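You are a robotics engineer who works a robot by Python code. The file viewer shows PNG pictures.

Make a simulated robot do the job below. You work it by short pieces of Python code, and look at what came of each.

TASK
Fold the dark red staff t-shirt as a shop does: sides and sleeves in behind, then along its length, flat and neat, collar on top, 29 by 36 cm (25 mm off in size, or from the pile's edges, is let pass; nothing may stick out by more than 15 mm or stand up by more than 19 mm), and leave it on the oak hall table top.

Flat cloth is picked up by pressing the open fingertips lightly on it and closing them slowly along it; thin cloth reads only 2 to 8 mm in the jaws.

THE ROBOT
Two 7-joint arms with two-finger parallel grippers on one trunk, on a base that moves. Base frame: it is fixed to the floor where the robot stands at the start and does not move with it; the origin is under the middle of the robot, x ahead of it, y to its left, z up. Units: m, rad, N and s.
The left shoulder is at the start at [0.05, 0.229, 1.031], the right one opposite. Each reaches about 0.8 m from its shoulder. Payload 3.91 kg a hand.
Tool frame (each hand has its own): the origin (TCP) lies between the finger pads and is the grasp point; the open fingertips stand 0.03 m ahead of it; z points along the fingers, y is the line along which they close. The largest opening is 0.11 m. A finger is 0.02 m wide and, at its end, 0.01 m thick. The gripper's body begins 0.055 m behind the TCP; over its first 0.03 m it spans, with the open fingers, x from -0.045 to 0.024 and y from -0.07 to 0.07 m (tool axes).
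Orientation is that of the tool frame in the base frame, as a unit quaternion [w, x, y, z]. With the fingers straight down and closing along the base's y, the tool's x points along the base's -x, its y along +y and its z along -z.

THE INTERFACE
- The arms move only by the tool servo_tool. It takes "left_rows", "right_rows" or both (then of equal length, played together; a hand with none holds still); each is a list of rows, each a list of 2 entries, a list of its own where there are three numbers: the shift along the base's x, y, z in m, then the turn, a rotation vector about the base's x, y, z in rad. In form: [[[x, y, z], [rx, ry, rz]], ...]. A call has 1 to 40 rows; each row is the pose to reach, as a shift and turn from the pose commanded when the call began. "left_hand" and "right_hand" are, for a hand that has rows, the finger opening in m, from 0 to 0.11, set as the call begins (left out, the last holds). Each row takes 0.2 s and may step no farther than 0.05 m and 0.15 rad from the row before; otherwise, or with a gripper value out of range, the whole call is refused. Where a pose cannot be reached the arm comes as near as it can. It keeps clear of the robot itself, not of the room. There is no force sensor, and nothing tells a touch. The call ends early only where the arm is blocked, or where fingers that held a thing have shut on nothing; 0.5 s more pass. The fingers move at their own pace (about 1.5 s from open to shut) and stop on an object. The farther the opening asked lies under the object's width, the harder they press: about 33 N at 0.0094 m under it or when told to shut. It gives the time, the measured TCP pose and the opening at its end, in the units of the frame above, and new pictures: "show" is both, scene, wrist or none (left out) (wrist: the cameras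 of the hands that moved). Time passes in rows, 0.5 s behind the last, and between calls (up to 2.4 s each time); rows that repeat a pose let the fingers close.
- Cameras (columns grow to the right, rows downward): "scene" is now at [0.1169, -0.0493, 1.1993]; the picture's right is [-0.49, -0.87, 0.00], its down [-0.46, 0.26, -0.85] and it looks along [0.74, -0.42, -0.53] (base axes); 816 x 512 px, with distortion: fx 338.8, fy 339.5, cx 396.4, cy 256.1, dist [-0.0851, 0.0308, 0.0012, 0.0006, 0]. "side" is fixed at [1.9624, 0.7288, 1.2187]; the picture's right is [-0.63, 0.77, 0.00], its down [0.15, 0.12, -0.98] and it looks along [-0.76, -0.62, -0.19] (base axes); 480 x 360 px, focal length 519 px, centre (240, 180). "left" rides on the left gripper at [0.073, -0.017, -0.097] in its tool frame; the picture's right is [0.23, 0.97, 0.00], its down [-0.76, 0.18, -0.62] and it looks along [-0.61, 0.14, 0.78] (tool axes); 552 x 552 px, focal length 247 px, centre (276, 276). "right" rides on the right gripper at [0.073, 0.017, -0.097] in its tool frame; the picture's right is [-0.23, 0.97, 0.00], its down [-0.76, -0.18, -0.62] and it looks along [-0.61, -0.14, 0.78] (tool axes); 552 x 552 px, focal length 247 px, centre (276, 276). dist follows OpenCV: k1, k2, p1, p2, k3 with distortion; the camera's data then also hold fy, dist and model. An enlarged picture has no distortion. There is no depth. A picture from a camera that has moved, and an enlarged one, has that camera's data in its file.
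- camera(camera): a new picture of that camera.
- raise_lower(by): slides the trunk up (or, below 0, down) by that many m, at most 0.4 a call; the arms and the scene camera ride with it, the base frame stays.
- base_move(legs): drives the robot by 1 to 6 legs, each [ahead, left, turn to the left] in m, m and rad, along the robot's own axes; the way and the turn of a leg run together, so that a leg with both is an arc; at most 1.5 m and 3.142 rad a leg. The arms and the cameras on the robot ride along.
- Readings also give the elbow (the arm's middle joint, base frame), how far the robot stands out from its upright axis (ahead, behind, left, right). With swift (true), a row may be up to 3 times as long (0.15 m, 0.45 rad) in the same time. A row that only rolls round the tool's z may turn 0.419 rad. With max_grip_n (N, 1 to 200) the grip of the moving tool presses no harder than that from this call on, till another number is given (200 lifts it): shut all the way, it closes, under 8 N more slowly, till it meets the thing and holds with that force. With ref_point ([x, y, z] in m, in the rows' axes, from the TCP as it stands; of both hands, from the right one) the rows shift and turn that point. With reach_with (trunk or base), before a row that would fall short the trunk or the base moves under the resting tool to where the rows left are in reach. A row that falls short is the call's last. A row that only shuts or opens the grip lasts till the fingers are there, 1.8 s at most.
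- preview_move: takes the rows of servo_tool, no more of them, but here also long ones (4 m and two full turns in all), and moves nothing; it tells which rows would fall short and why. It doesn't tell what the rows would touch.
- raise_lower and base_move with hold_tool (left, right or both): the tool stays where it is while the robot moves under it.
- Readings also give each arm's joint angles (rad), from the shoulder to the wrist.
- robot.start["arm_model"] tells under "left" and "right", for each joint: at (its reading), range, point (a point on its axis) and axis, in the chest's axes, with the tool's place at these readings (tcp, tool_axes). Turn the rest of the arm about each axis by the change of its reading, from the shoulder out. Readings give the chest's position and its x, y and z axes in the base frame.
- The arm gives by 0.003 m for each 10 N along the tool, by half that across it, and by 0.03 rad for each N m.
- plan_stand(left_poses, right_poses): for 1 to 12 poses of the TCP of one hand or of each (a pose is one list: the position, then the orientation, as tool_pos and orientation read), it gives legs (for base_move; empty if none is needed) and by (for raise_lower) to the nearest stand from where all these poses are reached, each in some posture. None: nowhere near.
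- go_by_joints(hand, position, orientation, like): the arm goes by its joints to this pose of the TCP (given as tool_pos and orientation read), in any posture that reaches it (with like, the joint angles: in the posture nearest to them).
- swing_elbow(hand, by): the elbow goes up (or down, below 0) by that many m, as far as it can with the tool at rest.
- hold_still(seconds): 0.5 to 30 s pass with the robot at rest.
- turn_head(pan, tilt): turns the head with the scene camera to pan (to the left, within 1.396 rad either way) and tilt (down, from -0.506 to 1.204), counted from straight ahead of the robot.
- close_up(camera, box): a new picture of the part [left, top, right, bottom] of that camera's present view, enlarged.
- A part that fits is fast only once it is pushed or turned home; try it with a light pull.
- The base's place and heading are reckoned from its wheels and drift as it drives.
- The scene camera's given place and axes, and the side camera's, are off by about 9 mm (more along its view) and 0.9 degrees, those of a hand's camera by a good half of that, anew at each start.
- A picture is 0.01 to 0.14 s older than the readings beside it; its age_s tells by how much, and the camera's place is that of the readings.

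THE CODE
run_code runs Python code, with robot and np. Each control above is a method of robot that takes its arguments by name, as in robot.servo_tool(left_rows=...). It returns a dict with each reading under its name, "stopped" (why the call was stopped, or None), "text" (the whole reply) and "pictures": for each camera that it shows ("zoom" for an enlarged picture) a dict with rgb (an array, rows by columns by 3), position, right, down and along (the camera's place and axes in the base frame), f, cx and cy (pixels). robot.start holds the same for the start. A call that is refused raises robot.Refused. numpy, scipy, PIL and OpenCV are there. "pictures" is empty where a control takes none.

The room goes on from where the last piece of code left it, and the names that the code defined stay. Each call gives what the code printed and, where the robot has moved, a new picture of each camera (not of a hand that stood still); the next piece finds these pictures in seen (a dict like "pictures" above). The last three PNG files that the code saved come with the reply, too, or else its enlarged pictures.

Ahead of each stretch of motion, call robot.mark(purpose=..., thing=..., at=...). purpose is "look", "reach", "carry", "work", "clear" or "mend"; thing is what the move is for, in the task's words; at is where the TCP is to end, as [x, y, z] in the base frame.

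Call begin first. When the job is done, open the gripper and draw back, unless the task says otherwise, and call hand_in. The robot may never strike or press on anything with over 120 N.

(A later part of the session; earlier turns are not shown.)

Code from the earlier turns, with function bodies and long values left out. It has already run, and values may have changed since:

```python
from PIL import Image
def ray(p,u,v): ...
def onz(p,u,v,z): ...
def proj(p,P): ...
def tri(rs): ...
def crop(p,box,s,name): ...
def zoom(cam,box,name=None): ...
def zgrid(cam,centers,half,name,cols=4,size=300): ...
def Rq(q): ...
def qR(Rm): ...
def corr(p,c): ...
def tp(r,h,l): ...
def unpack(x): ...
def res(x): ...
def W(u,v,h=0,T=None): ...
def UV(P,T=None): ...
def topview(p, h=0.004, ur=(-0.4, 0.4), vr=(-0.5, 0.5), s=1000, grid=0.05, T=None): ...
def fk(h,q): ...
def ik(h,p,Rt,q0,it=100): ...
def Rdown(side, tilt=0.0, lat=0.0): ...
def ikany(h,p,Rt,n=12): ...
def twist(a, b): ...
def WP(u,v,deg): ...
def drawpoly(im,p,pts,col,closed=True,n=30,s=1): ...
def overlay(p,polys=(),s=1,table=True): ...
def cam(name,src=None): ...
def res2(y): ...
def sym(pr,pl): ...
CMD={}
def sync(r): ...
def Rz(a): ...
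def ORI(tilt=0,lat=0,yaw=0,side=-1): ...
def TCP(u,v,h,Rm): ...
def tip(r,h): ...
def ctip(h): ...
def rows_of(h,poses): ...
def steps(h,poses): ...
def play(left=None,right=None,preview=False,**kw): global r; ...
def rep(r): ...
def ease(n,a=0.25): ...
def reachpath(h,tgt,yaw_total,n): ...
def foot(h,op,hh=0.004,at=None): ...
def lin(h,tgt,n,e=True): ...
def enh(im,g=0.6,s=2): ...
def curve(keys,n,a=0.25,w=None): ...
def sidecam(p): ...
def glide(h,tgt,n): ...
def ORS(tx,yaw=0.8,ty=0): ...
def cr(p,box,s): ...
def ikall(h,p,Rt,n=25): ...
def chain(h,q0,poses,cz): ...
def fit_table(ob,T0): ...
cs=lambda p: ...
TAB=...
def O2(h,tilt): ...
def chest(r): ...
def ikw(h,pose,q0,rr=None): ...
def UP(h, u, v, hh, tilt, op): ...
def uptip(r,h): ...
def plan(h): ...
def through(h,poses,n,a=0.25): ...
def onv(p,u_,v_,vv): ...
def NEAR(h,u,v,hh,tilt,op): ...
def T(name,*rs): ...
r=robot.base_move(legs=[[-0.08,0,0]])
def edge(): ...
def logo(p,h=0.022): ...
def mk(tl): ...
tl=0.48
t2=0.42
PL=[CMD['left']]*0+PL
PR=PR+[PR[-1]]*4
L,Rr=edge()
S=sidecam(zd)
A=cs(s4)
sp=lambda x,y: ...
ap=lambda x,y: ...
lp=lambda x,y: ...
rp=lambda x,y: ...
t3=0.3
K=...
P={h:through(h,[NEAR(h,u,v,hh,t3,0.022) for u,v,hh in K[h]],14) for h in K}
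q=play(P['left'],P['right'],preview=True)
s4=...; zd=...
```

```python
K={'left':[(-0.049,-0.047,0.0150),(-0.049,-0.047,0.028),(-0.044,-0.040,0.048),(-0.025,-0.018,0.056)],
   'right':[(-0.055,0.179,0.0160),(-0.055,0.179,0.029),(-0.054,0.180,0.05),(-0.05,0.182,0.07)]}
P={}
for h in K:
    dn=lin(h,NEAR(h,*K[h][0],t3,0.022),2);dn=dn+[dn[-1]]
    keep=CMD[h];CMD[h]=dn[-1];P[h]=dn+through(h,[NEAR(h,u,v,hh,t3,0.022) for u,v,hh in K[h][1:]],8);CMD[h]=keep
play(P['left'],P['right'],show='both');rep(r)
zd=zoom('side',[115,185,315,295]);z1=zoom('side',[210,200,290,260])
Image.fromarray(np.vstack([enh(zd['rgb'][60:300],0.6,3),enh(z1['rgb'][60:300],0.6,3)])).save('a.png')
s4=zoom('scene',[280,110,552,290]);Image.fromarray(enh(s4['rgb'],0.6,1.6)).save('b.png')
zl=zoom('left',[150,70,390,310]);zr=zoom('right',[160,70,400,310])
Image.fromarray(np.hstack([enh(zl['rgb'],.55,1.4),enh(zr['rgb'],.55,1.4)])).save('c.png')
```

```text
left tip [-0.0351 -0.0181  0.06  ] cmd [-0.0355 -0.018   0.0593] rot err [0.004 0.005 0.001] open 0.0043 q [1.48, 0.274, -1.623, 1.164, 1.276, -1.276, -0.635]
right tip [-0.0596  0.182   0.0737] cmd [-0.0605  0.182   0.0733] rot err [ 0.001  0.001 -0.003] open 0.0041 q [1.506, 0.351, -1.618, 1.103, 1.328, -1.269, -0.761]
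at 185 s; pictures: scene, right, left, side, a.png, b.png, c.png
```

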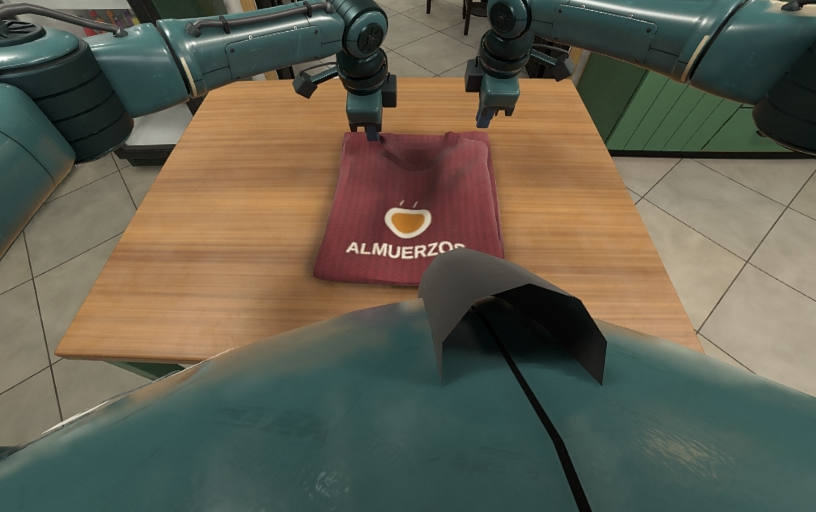

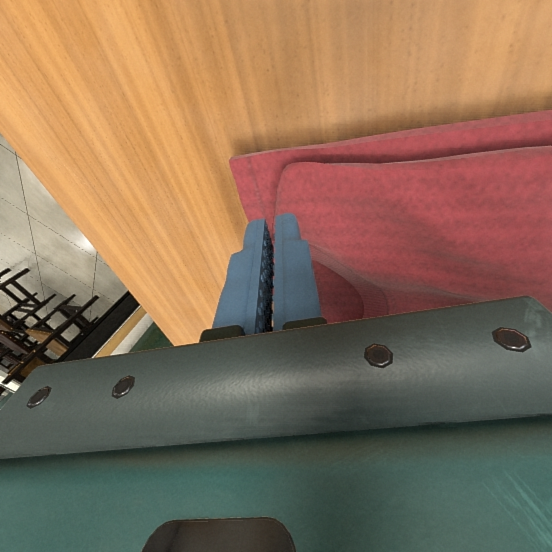

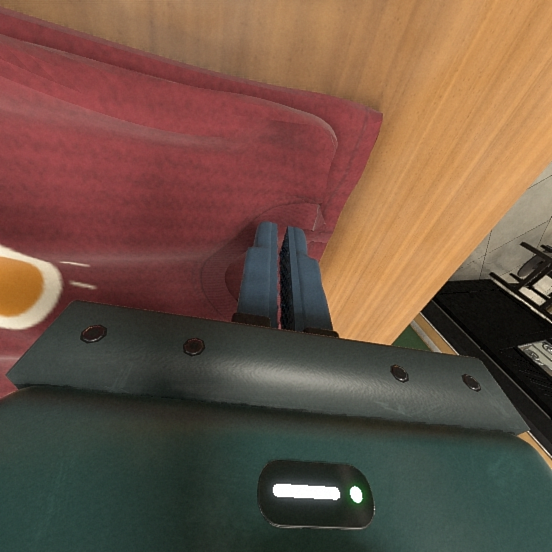

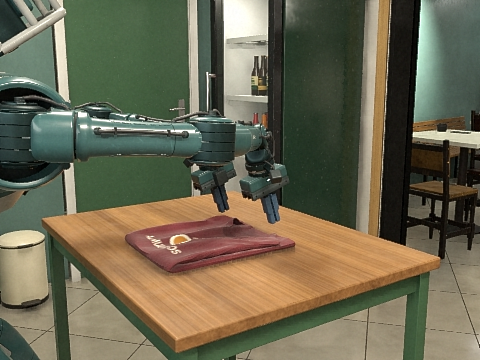

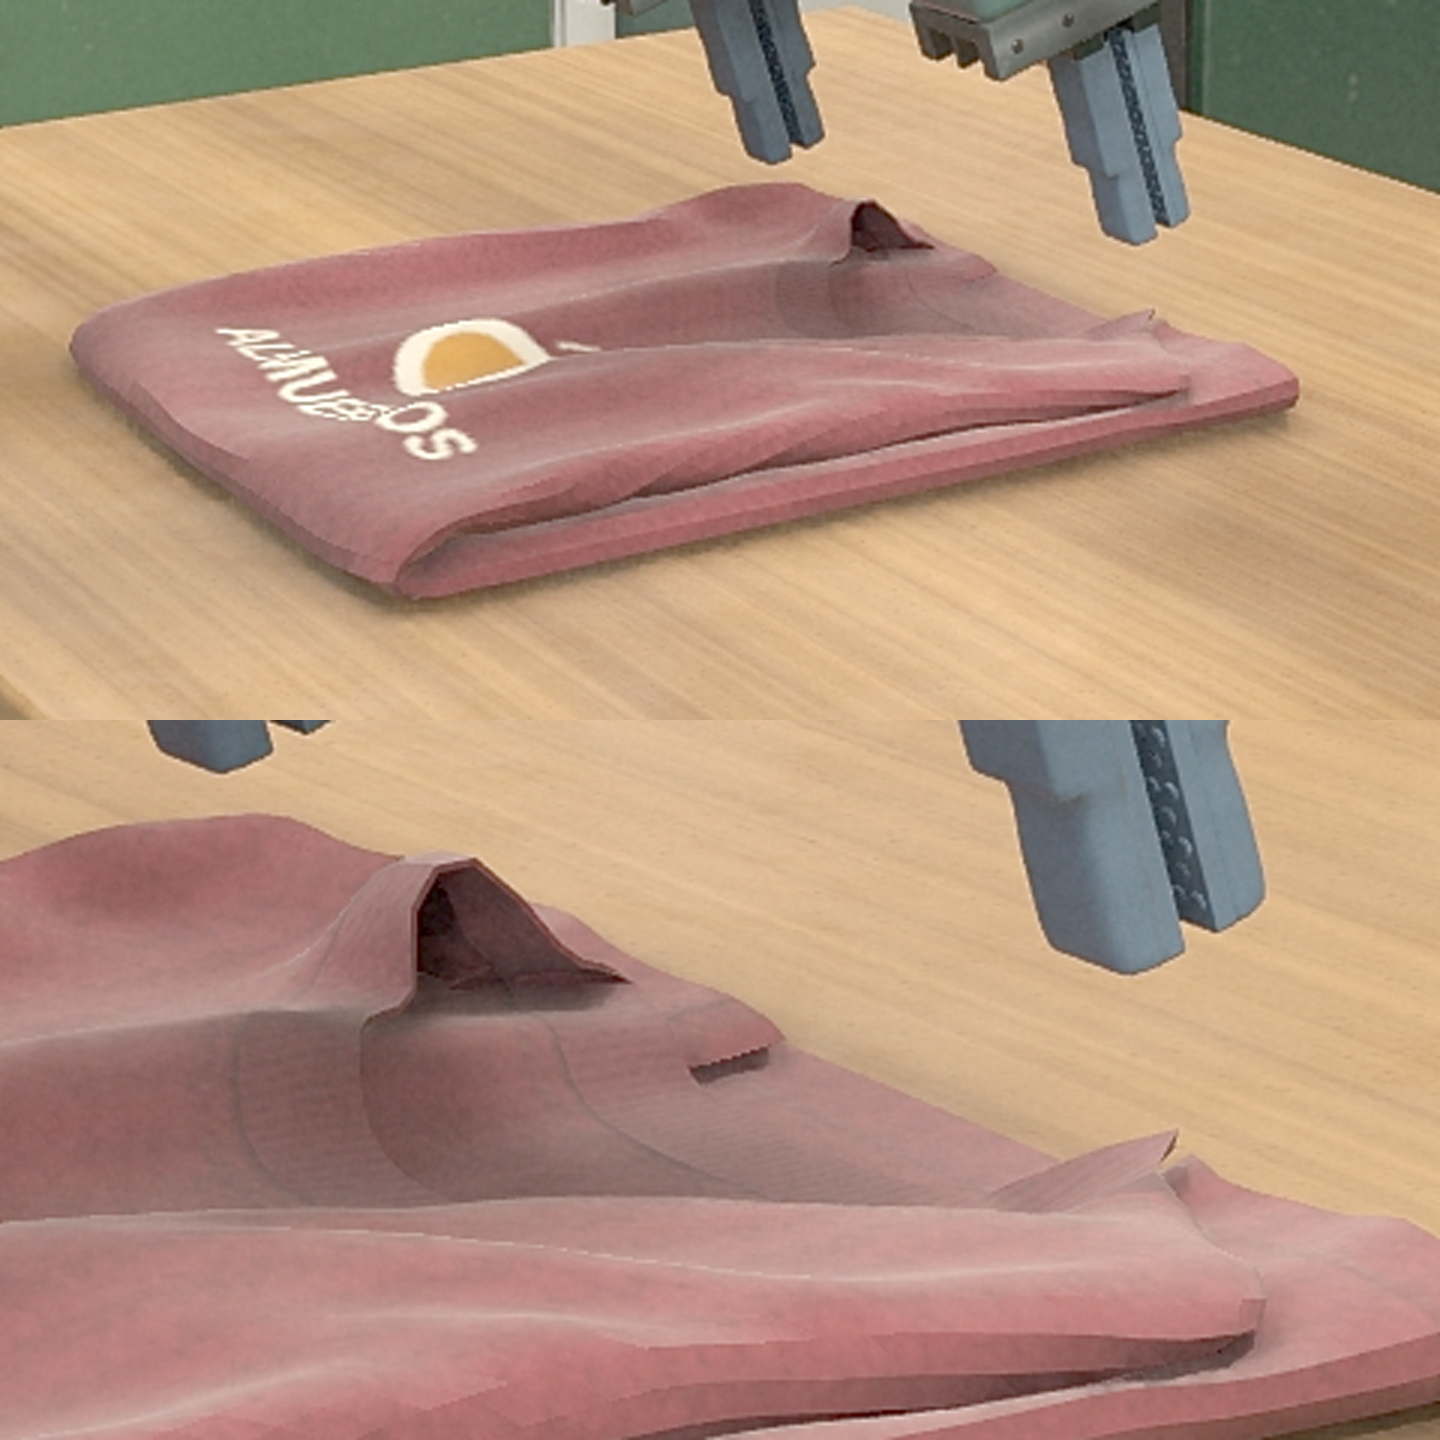

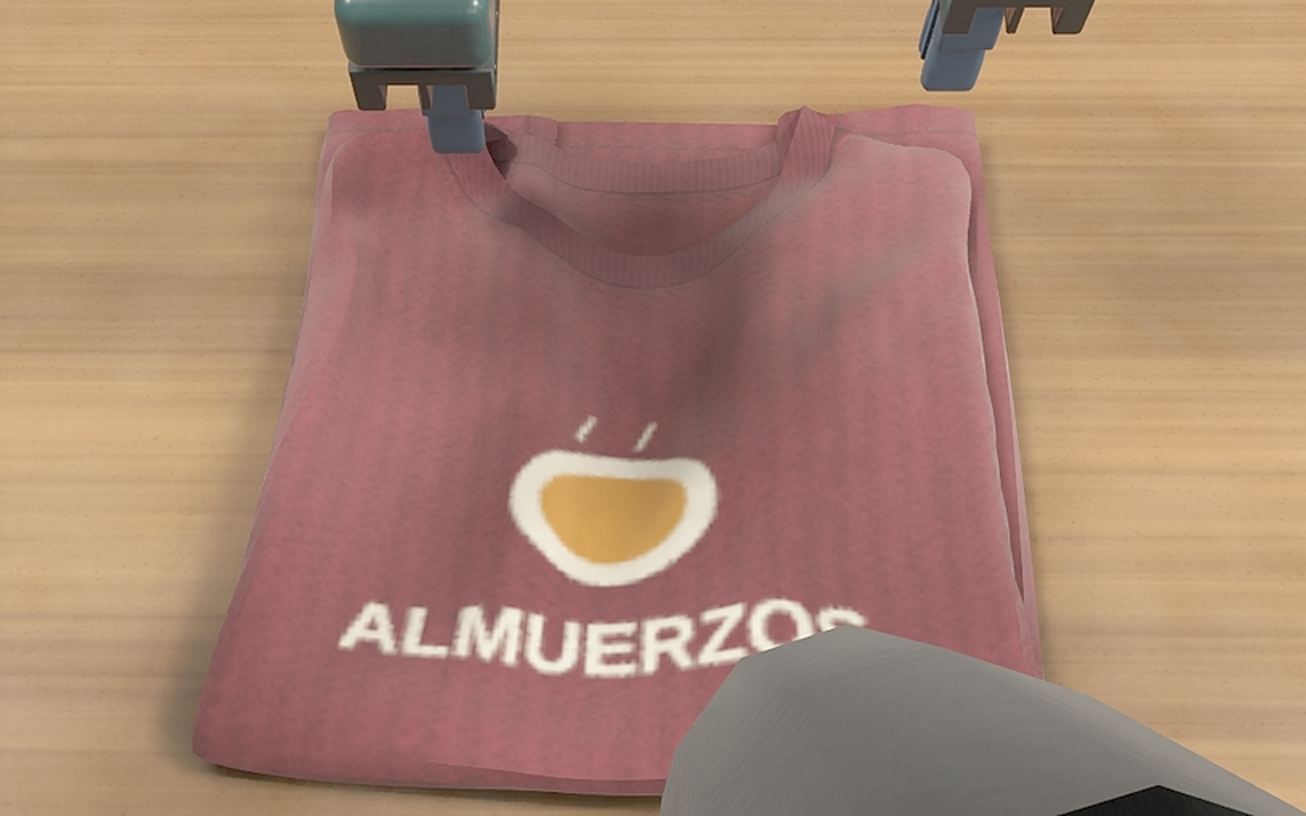

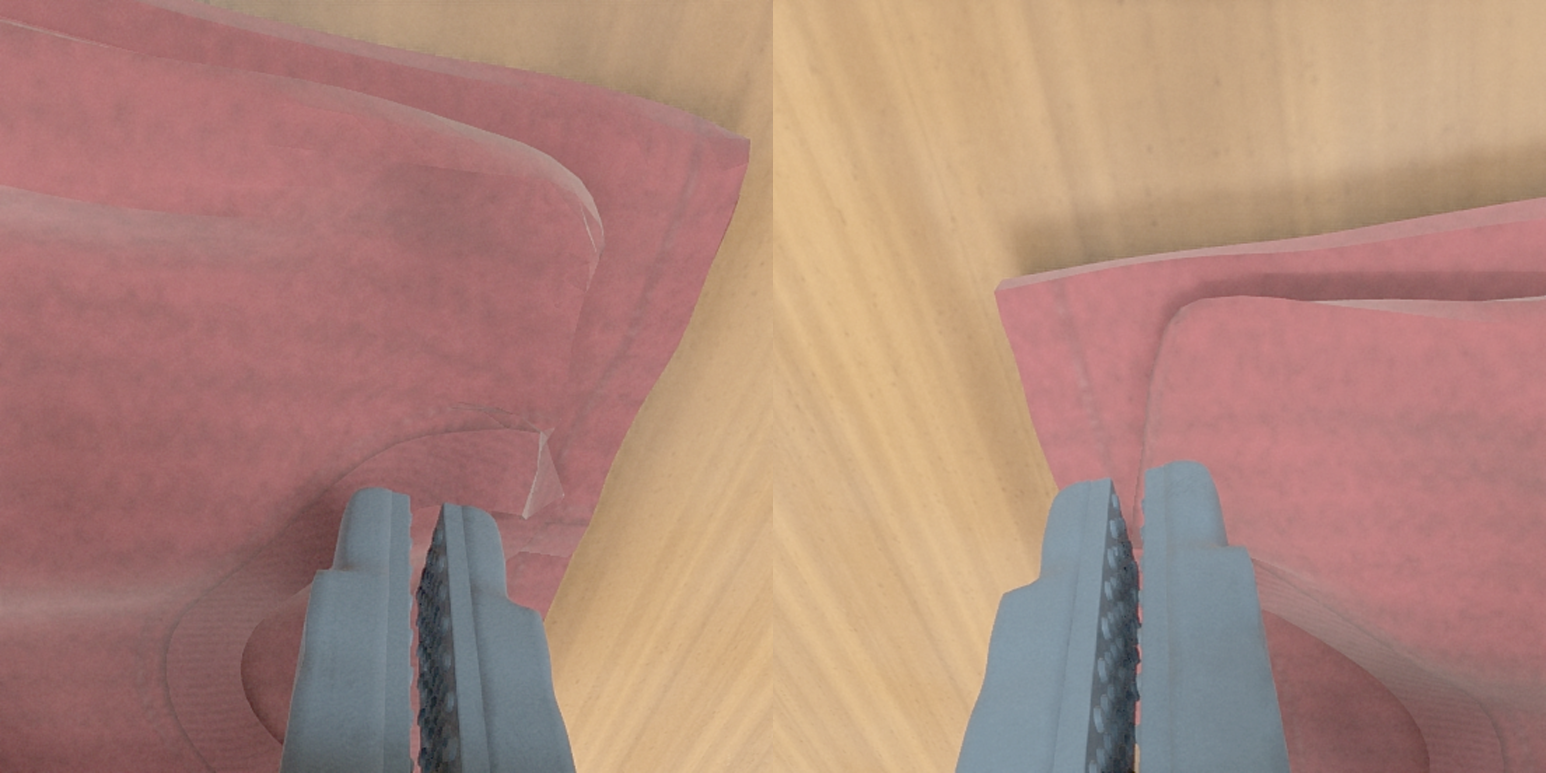

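```python
L,Rr=edge();S=sidecam(z1);A=cs(s4);sp=lambda x,y:ray(S,x/3,(y-720)/3+60)
T('apex',sp(470,866),lp(527,516))
T('apex seam',sp(410,858),lp(543,432))
T('back end',sp(626,980),lp(564,497))
T('front foot',sp(365,1025),ap(530,205))
T('L shoulder end',sp(270,815),lp(585,200))
T('L shoulder hump',sp(110,830),lp(440,175))
T('R shoulder',sp(1262,1303),ap(962,160))
T('R collar',sp(1177,1131),ap(805,106))
```

```text
apex [-0.0722 -0.0102  0.0356] [0.0005 0.0005]
apex seam [-0.0721 -0.0282  0.0323] [0.0003 0.0003]
back end [-0.0962 -0.0036  0.0144] [0.0004 0.0004]
front foot [-0.038   0.0119  0.0206] [0. 0.]
L shoulder end [-0.0696 -0.0699  0.0288] [0.0032 0.0032]
L shoulder hump [-0.0393 -0.0693  0.0316] [0.0029 0.0029]
R shoulder [-0.0659  0.1957  0.0211] [0.0002 0.0002]
R collar [-0.1009  0.131   0.023 ] [0.0002 0.0002]
at 185 s; pictures: none, as the robot has not moved
```

```python
K=[(-0.027,-0.017,0.036,0.3),(-0.040,-0.016,0.026,0.32),(-0.060,-0.016,0.0225,0.36),(-0.078,-0.015,0.019,0.40),(-0.083,-0.015,0.0135,0.41)]
PL=through('left',[NEAR('left',u,v,hh,t,0.022) for u,v,hh,t in K],13)
q=play(PL,None,preview=True)
if 'every row' in q['text']:
    robot.mark(purpose='work',thing='dark red staff t-shirt (lay the collar flat)',at=[float(x) for x in PL[-1][0]])
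    play(PL,None,show='both');rep(r)
    z1=zoom('side',[210,200,290,260]);Image.fromarray(enh(z1['rgb'][60:300],0.6,3)).save('a.png')
    s4=zoom('scene',[320,100,512,220]);Image.fromarray(enh(s4['rgb'],0.6,1.6)).save('b.png')
    zl=zoom('left',[150,70,390,310]);Image.fromarray(enh(zl['rgb'],.55,1.4)).save('c.png')
```

```text
every row is in reach
left tip [-0.0927 -0.0148  0.0181] cmd [-0.0931 -0.015   0.0179] rot err [-0.001  0.002 -0.002] open 0.0043 q [1.401, 0.126, -1.651, 0.829, 1.215, -1.082, -0.764]
right tip [-0.0596  0.1819  0.0734] cmd [-0.0605  0.182   0.0733] rot err [ 0.001  0.001 -0.003] open 0.0041 q [1.506, 0.349, -1.618, 1.103, 1.328, -1.269, -0.761]
at 188 s; pictures: scene, left, side, a.png, b.png, c.png
```

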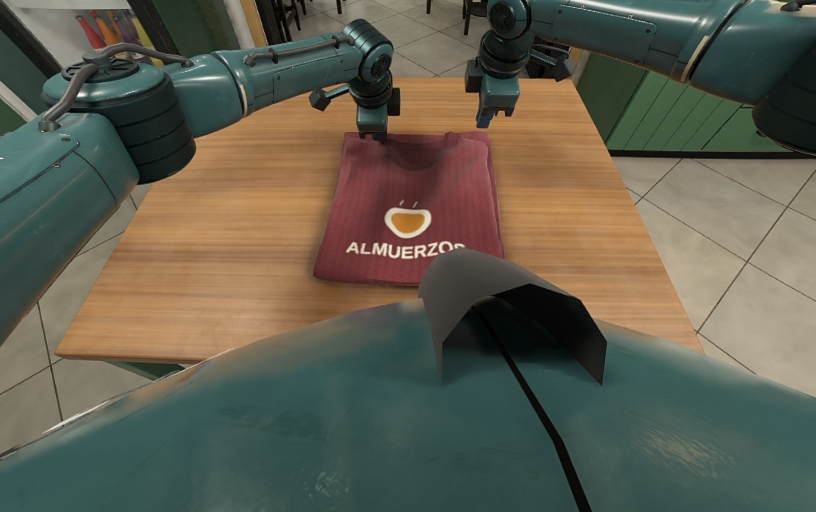

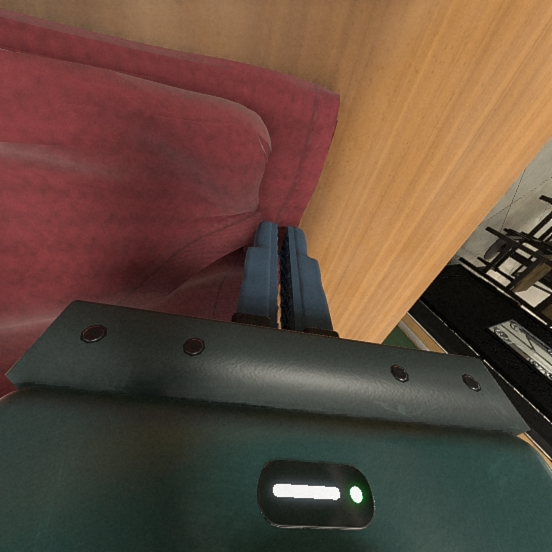

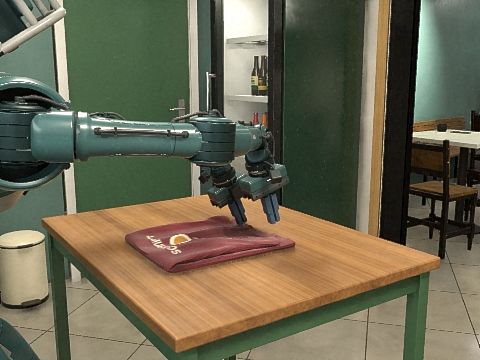

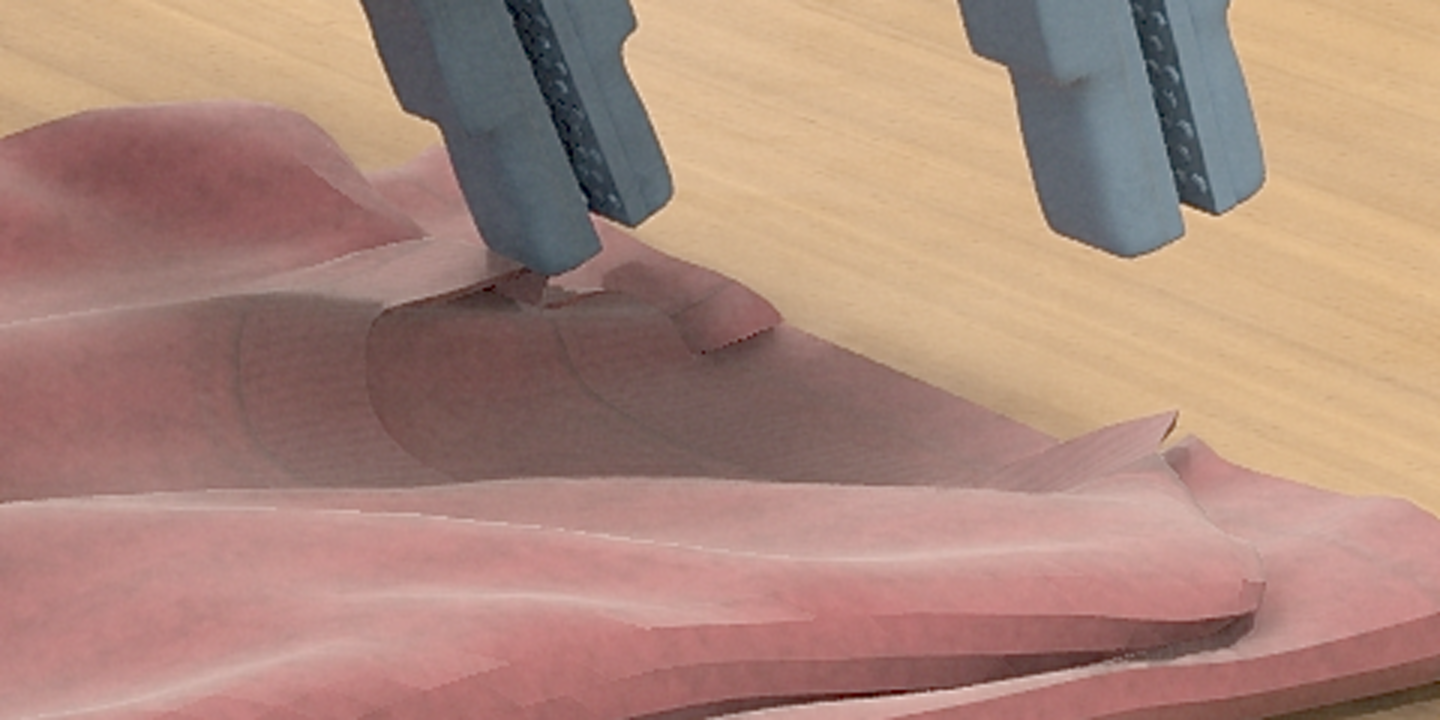

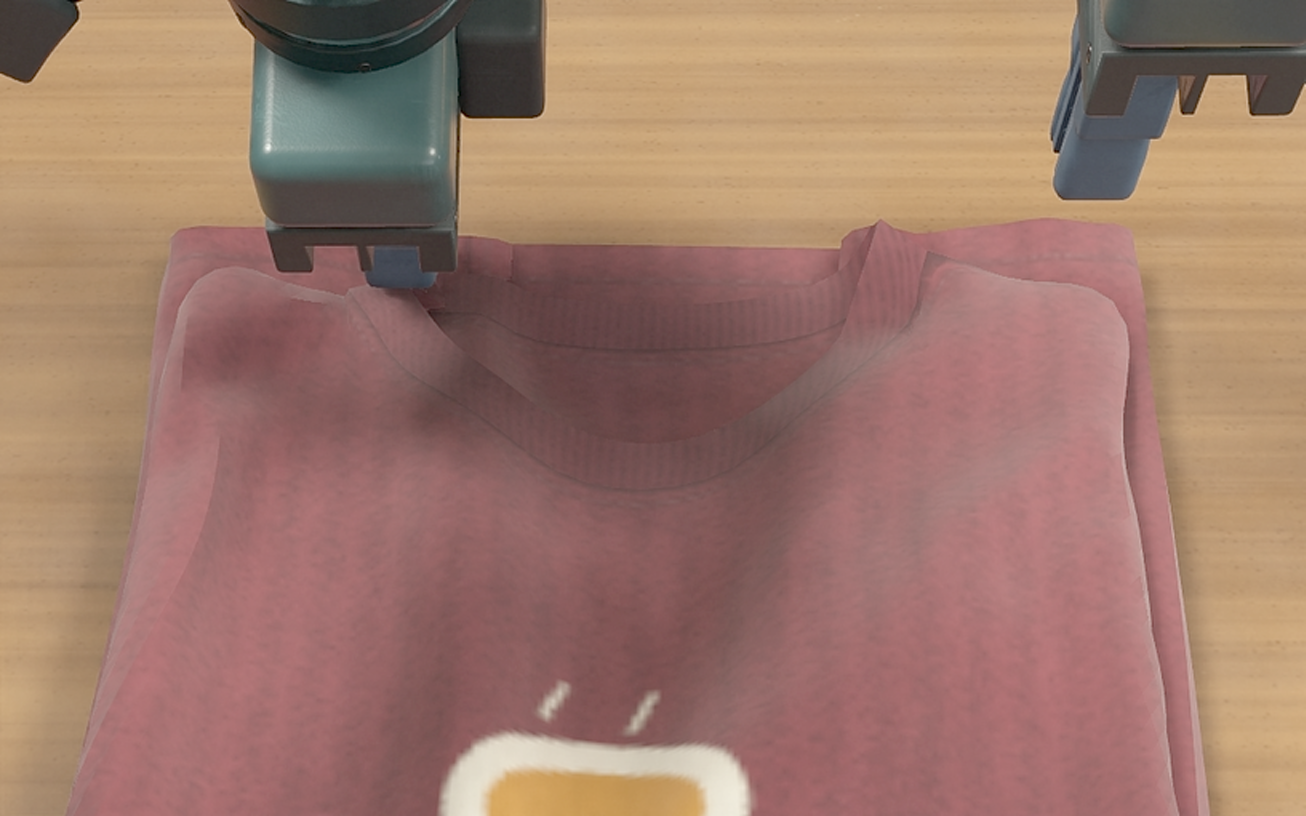

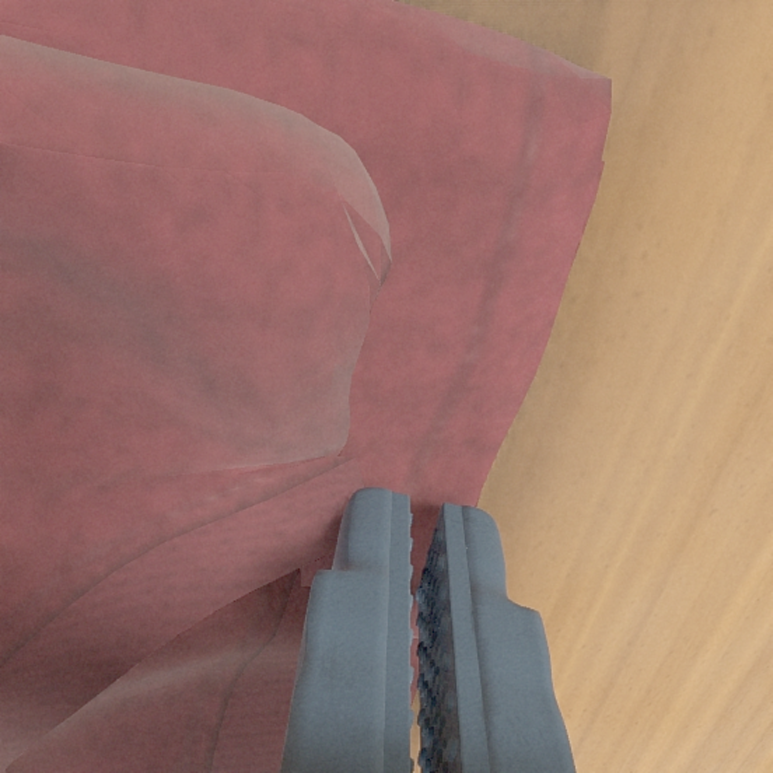

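```python
def seq(h,*parts):
    keep=CMD[h];out=[]
    for f in parts:
        p=f();out+=p;CMD[h]=p[-1]
    CMD[h]=keep;return out
N=lambda h,u,v,hh,t:NEAR(h,u,v,hh,t,0.022)
PL=seq('left',lambda:lin('left',N('left',-0.084,-0.015,0.0112,0.41),2),
   lambda:through('left',[N('left',-0.086,-0.016,0.026,0.41),N('left',-0.072,-0.036,0.047,0.35),N('left',-0.048,-0.063,0.042,0.26),N('left',-0.046,-0.065,0.0165,0.24)],12),
   lambda:[CMD['left']],
   lambda:through('left',[N('left',-0.046,-0.065,0.035,0.24),N('left',-0.02,-0.066,0.065,0.2)],6))
q=play(PL,None,preview=True);print(steps('left',PL))
if 'every row' in q['text']:
    robot.mark(purpose='work',thing='dark red staff t-shirt (pat the shoulder flat)',at=[float(x) for x in N('left',-0.046,-0.065,0.0165,0.24)[0]])
    play(PL,None,show='both');rep(r)
    zd=zoom('side',[115,185,315,295]);z1=zoom('side',[210,200,290,260])
    Image.fromarray(np.vstack([enh(zd['rgb'][60:300],0.6,3),enh(z1['rgb'][60:300],0.6,3)])).save('a.png')
    s4=zoom('scene',[280,110,552,290]);Image.fromarray(enh(s4['rgb'],0.6,1.6)).save('b.png')
    zl=zoom('left',[0,60,400,460]);Image.fromarray(enh(zl['rgb'],.55,2)).save('c.png')
```

```text
every row is in reach
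(np.float64(0.012), 0.028)
left tip [-0.0306 -0.0657  0.0666] cmd [-0.0308 -0.066   0.0672] rot err [0.002 0.003 0.001] open 0.0043 q [1.501, 0.356, -1.614, 1.138, 1.395, -1.337, -0.77]
right tip [-0.0598  0.1818  0.073 ] cmd [-0.0605  0.182   0.0733] rot err [ 0.001  0.001 -0.003] open 0.0041 q [1.506, 0.349, -1.62, 1.103, 1.328, -1.267, -0.761]
at 192 s; pictures: scene, left, side, a.png, b.png, c.png
```

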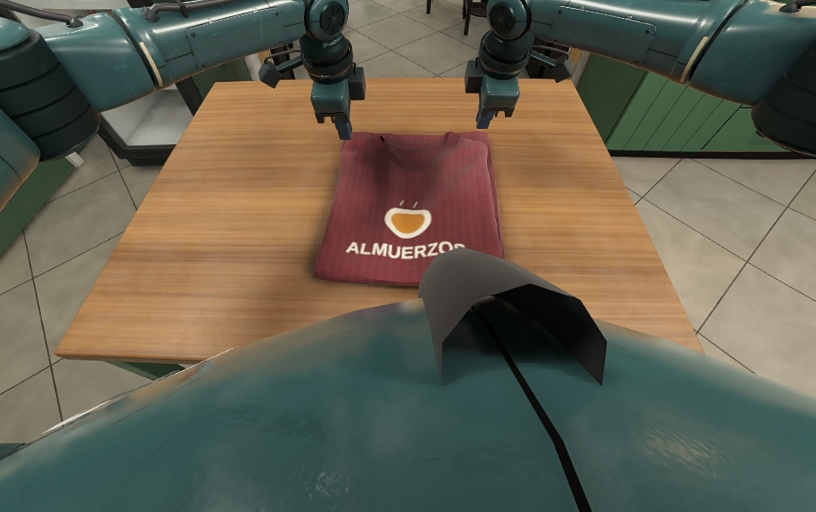

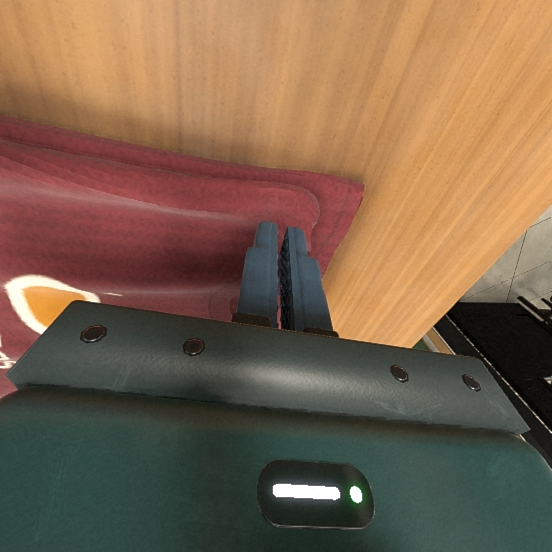

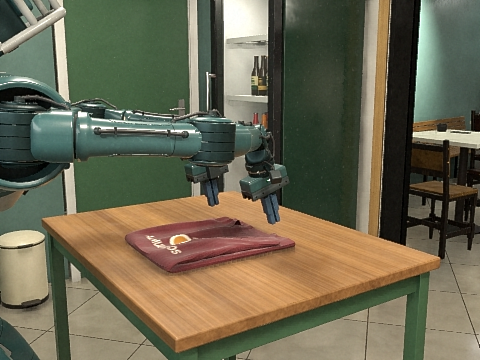

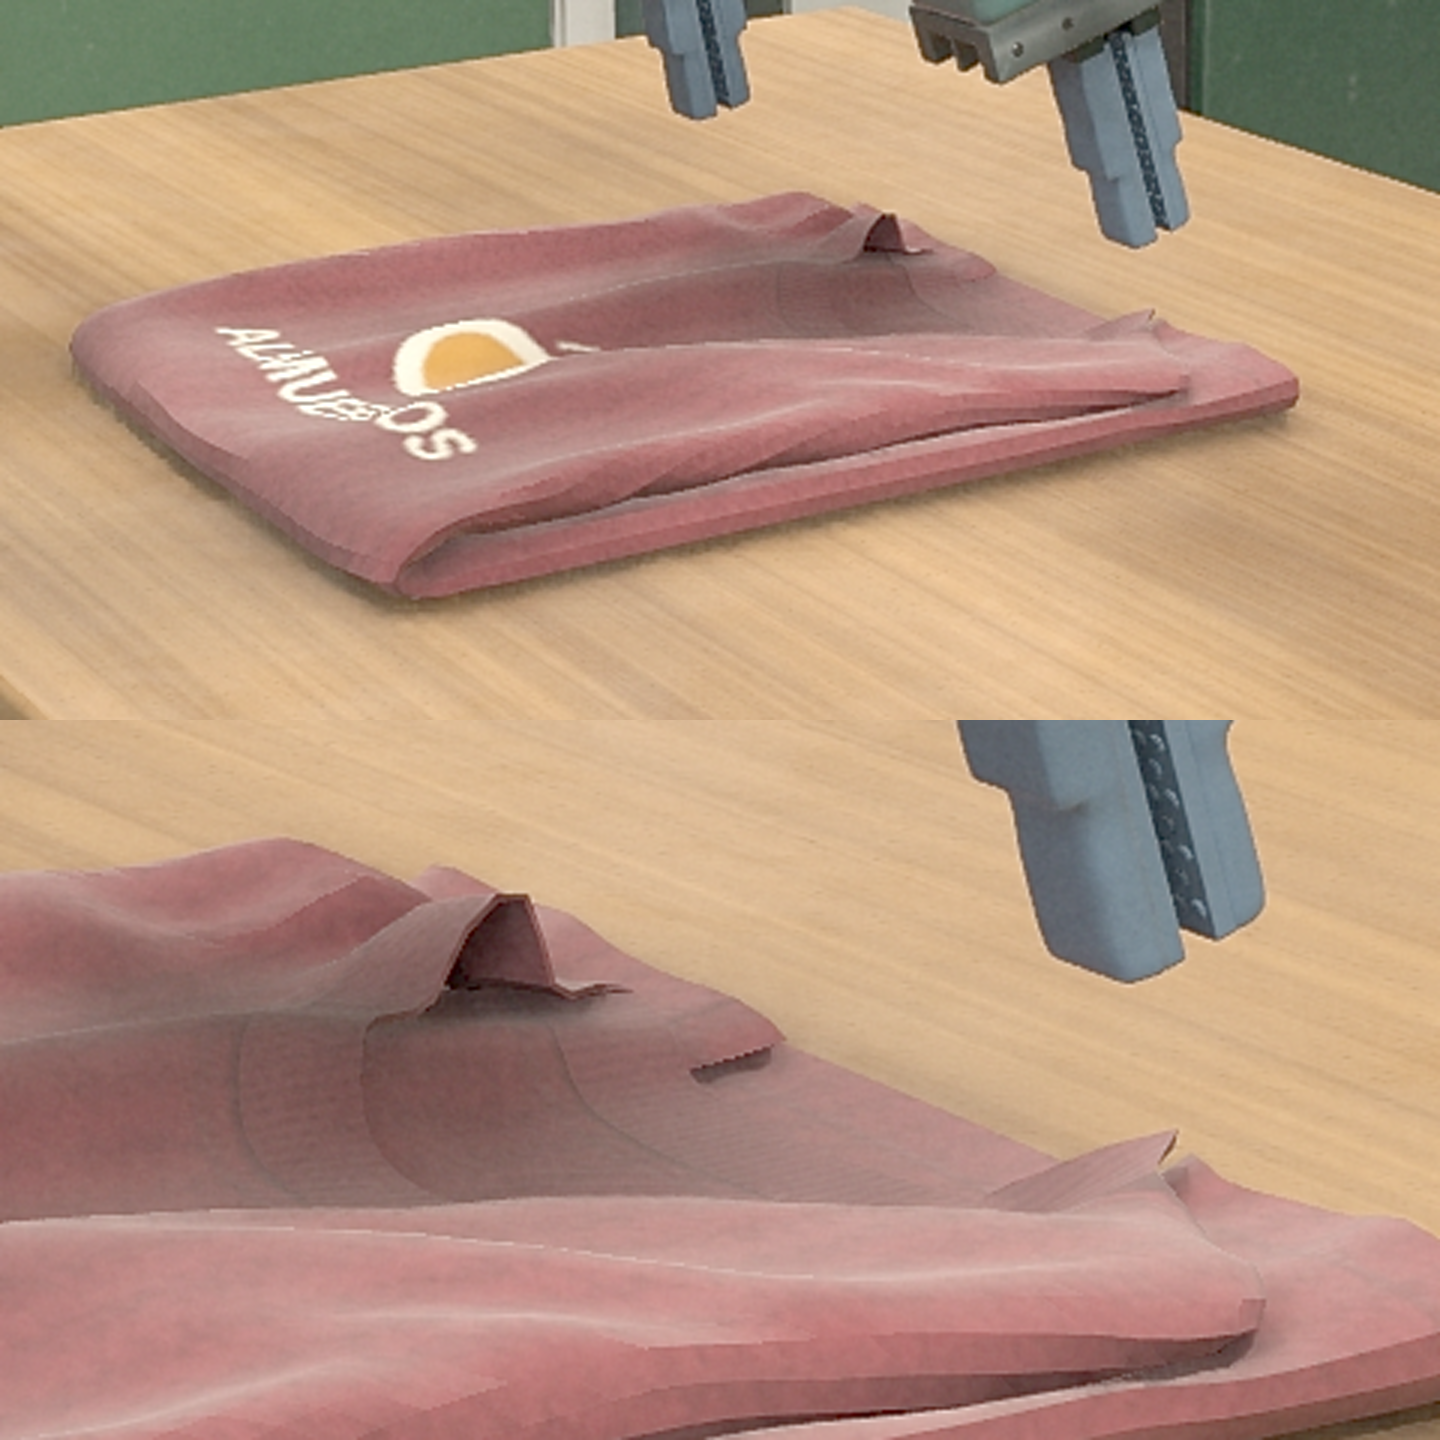

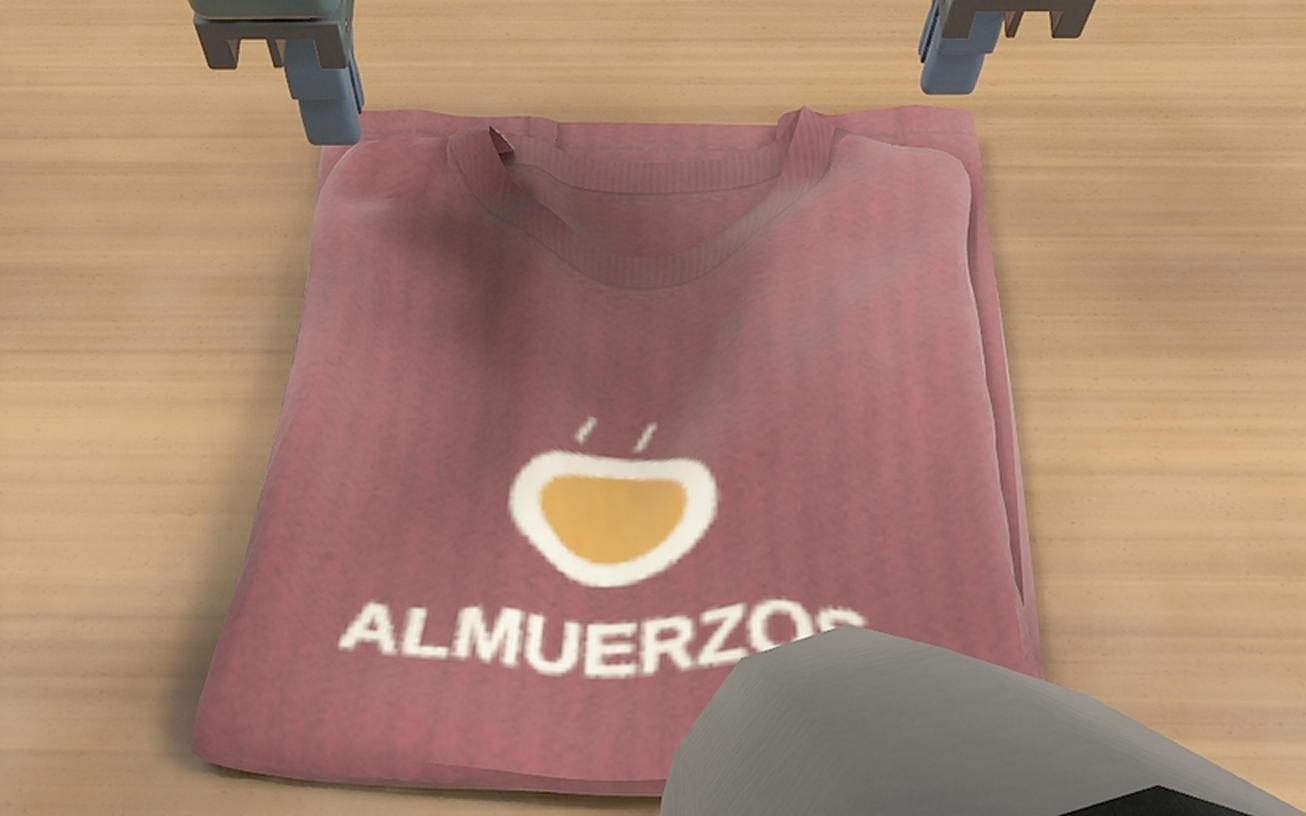

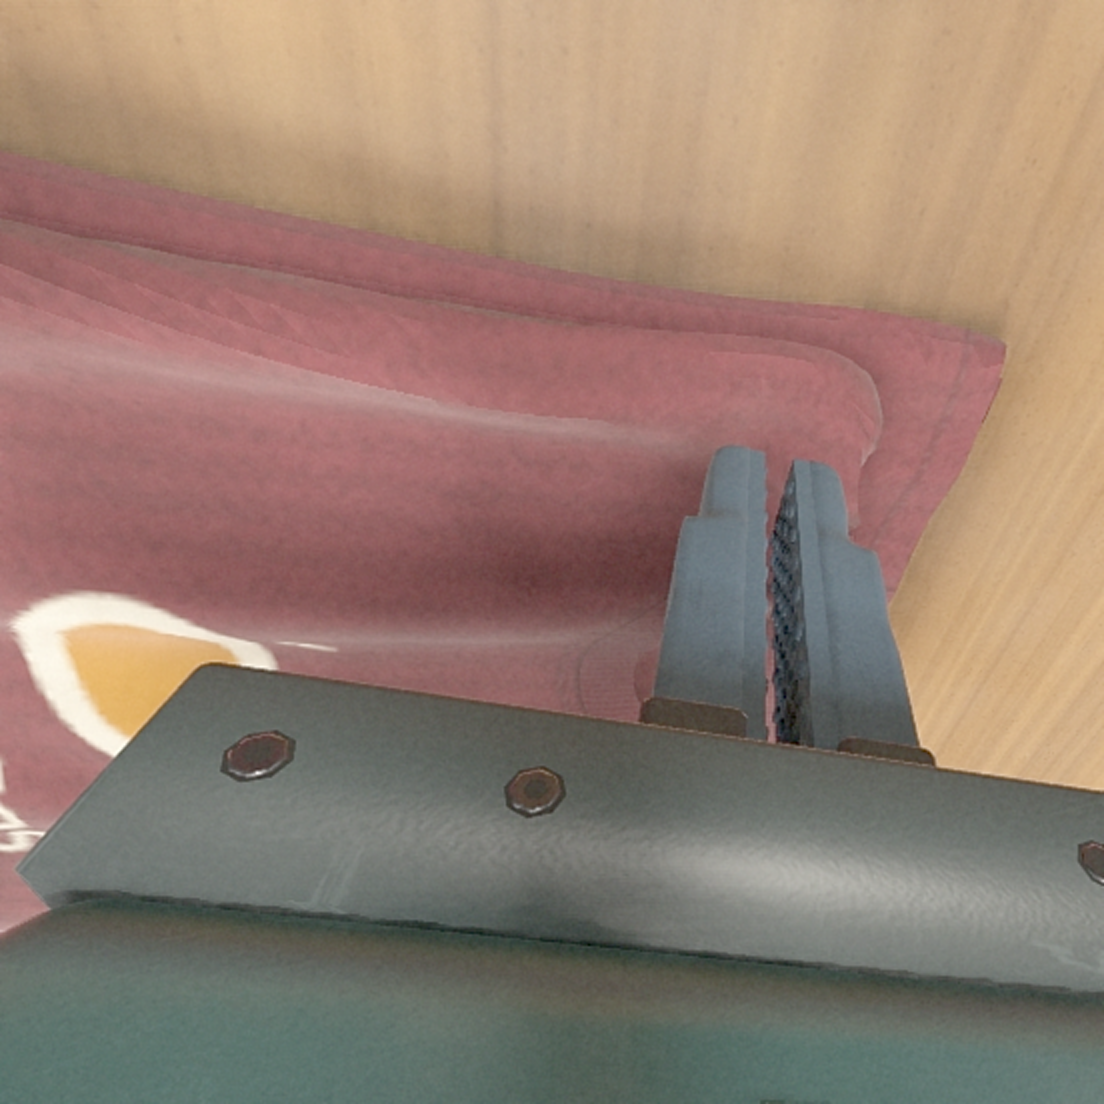

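```python
S=sidecam(z1);A=cs(s4);sp=lambda x,y:ray(S,x/3,(y-720)/3+60)
T('apex',sp(527,895),ap(492,128))
T('apex2',sp(497,897),ap(489,133))
T('back foot',sp(553,985),ap(513,152))
S2=sidecam(zd)
for px,vv in[((795,192),-0.062),((450,237),-0.06),((300,258),-0.065),((150,298),-0.075),((760,262),0.012),((740,340),0.10),((620,350),0.085),((830,380),0.16),((700,395),0.17),((470,510),0.185)]:
    print(px,onv(S2,px[0]/3,px[1]/3+60,vv).round(4))
Image.fromarray(enh(topview(A,0.010,(-0.14,0.27),(-0.13,0.24),2400),0.6,1)).save('a.png')
za=zoom('side',[120,215,200,275]);zb=zoom('side',[180,215,260,275])
Image.fromarray(np.vstack([enh(za['rgb'][40:],0.6,2.5),enh(zb['rgb'][:320],0.6,2.5)])).save('b.png')
```

```text
apex [-0.0785 -0.0055  0.0298] [0.001 0.001]
apex2 [-0.0739 -0.0066  0.0302] [0.0007 0.0007]
back foot [-0.0778  0.003   0.0176] [0.0008 0.0008]
(795, 192) [-0.0692 -0.062   0.0283]
(450, 237) [ 0.0851 -0.06    0.0347]
(300, 258) [ 0.1441 -0.065   0.0349]
(150, 298) [ 0.199  -0.075   0.0264]
(760, 262) [-0.007   0.012   0.0273]
(740, 340) [0.0556 0.1    0.0307]
(620, 350) [0.0945 0.085  0.0301]
(830, 380) [0.0573 0.16   0.0328]
(700, 395) [0.1133 0.17   0.0407]
(470, 510) [0.2041 0.185  0.0249]
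at 192 s; pictures: a.png, b.png
```

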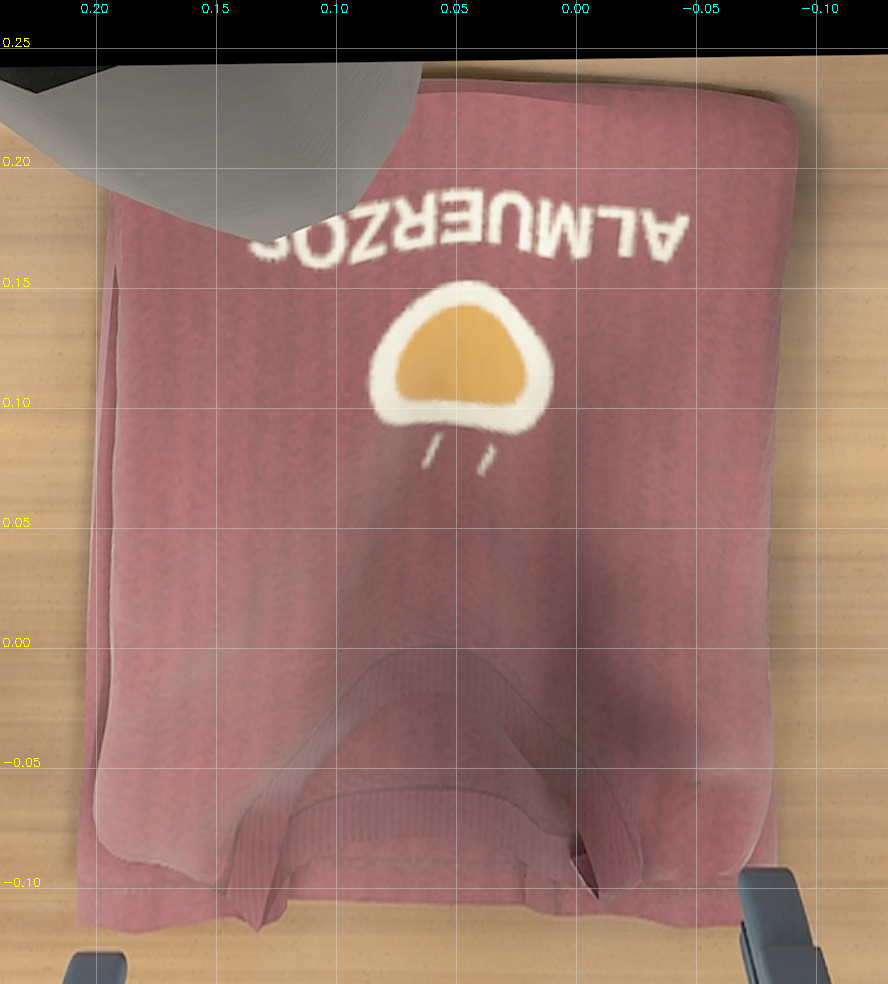

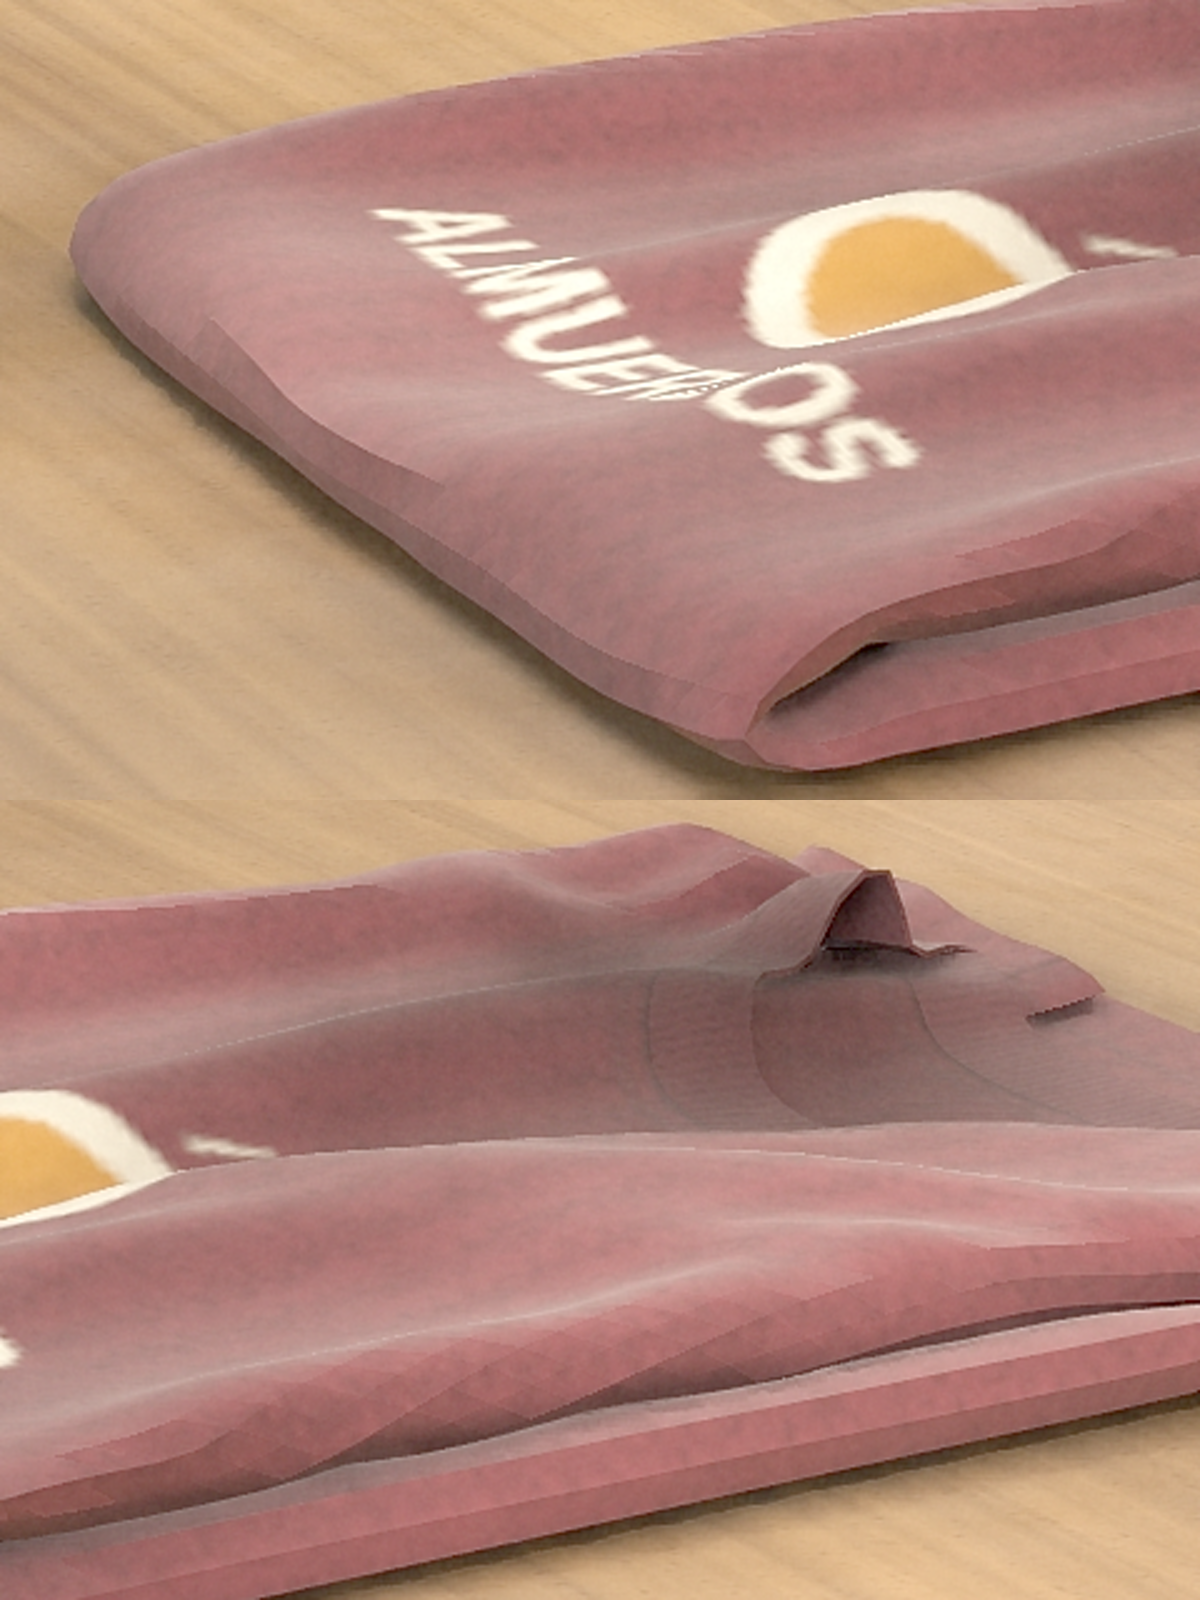

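```python
VF={'left':-0.063,'right':0.175}
P={}
for h in VF:
    R0=O2(h,0.0)
    P[h]=seq(h,lambda:through(h,[TCP(0.06,VF[h],0.068,O2(h,0.06)),TCP(0.103,VF[h],0.048,R0),TCP(0.105,VF[h],0.0175,R0)],14),lambda:[CMD[h]])
q=play(P['left'],P['right'],preview=True);print(steps('left',P['left']),steps('right',P['right']))
if 'every row' in q['text']:
    robot.mark(purpose='work',thing='dark red staff t-shirt (pat the side edges flat)',at=[float(x) for x in P['left'][-1][0]])
    play(P['left'],P['right'],left_hand=0.07,right_hand=0.07,show='both');rep(r)
    zd=zoom('side',[115,185,315,295]);Image.fromarray(enh(zd['rgb'][60:300],0.6,3)).save('a.png')
```

```text
every row is in reach
(np.float64(0.0144), 0.023) (np.float64(0.0171), 0.037)
left tip [ 0.1055 -0.0632  0.0175] cmd [ 0.105  -0.063   0.0175] rot err [ 0.001 -0.002  0.001] open 0.0698 q [1.407, 0.538, -1.639, 1.593, 1.426, -1.421, -0.504]
right tip [0.106  0.1751 0.0179] cmd [0.105  0.175  0.0175] rot err [ 0.006  0.005 -0.002] open 0.0701 q [1.435, 0.538, -1.681, 1.611, 1.438, -1.4, -0.468]
at 196 s; pictures: scene, right, left, side, a.png
```

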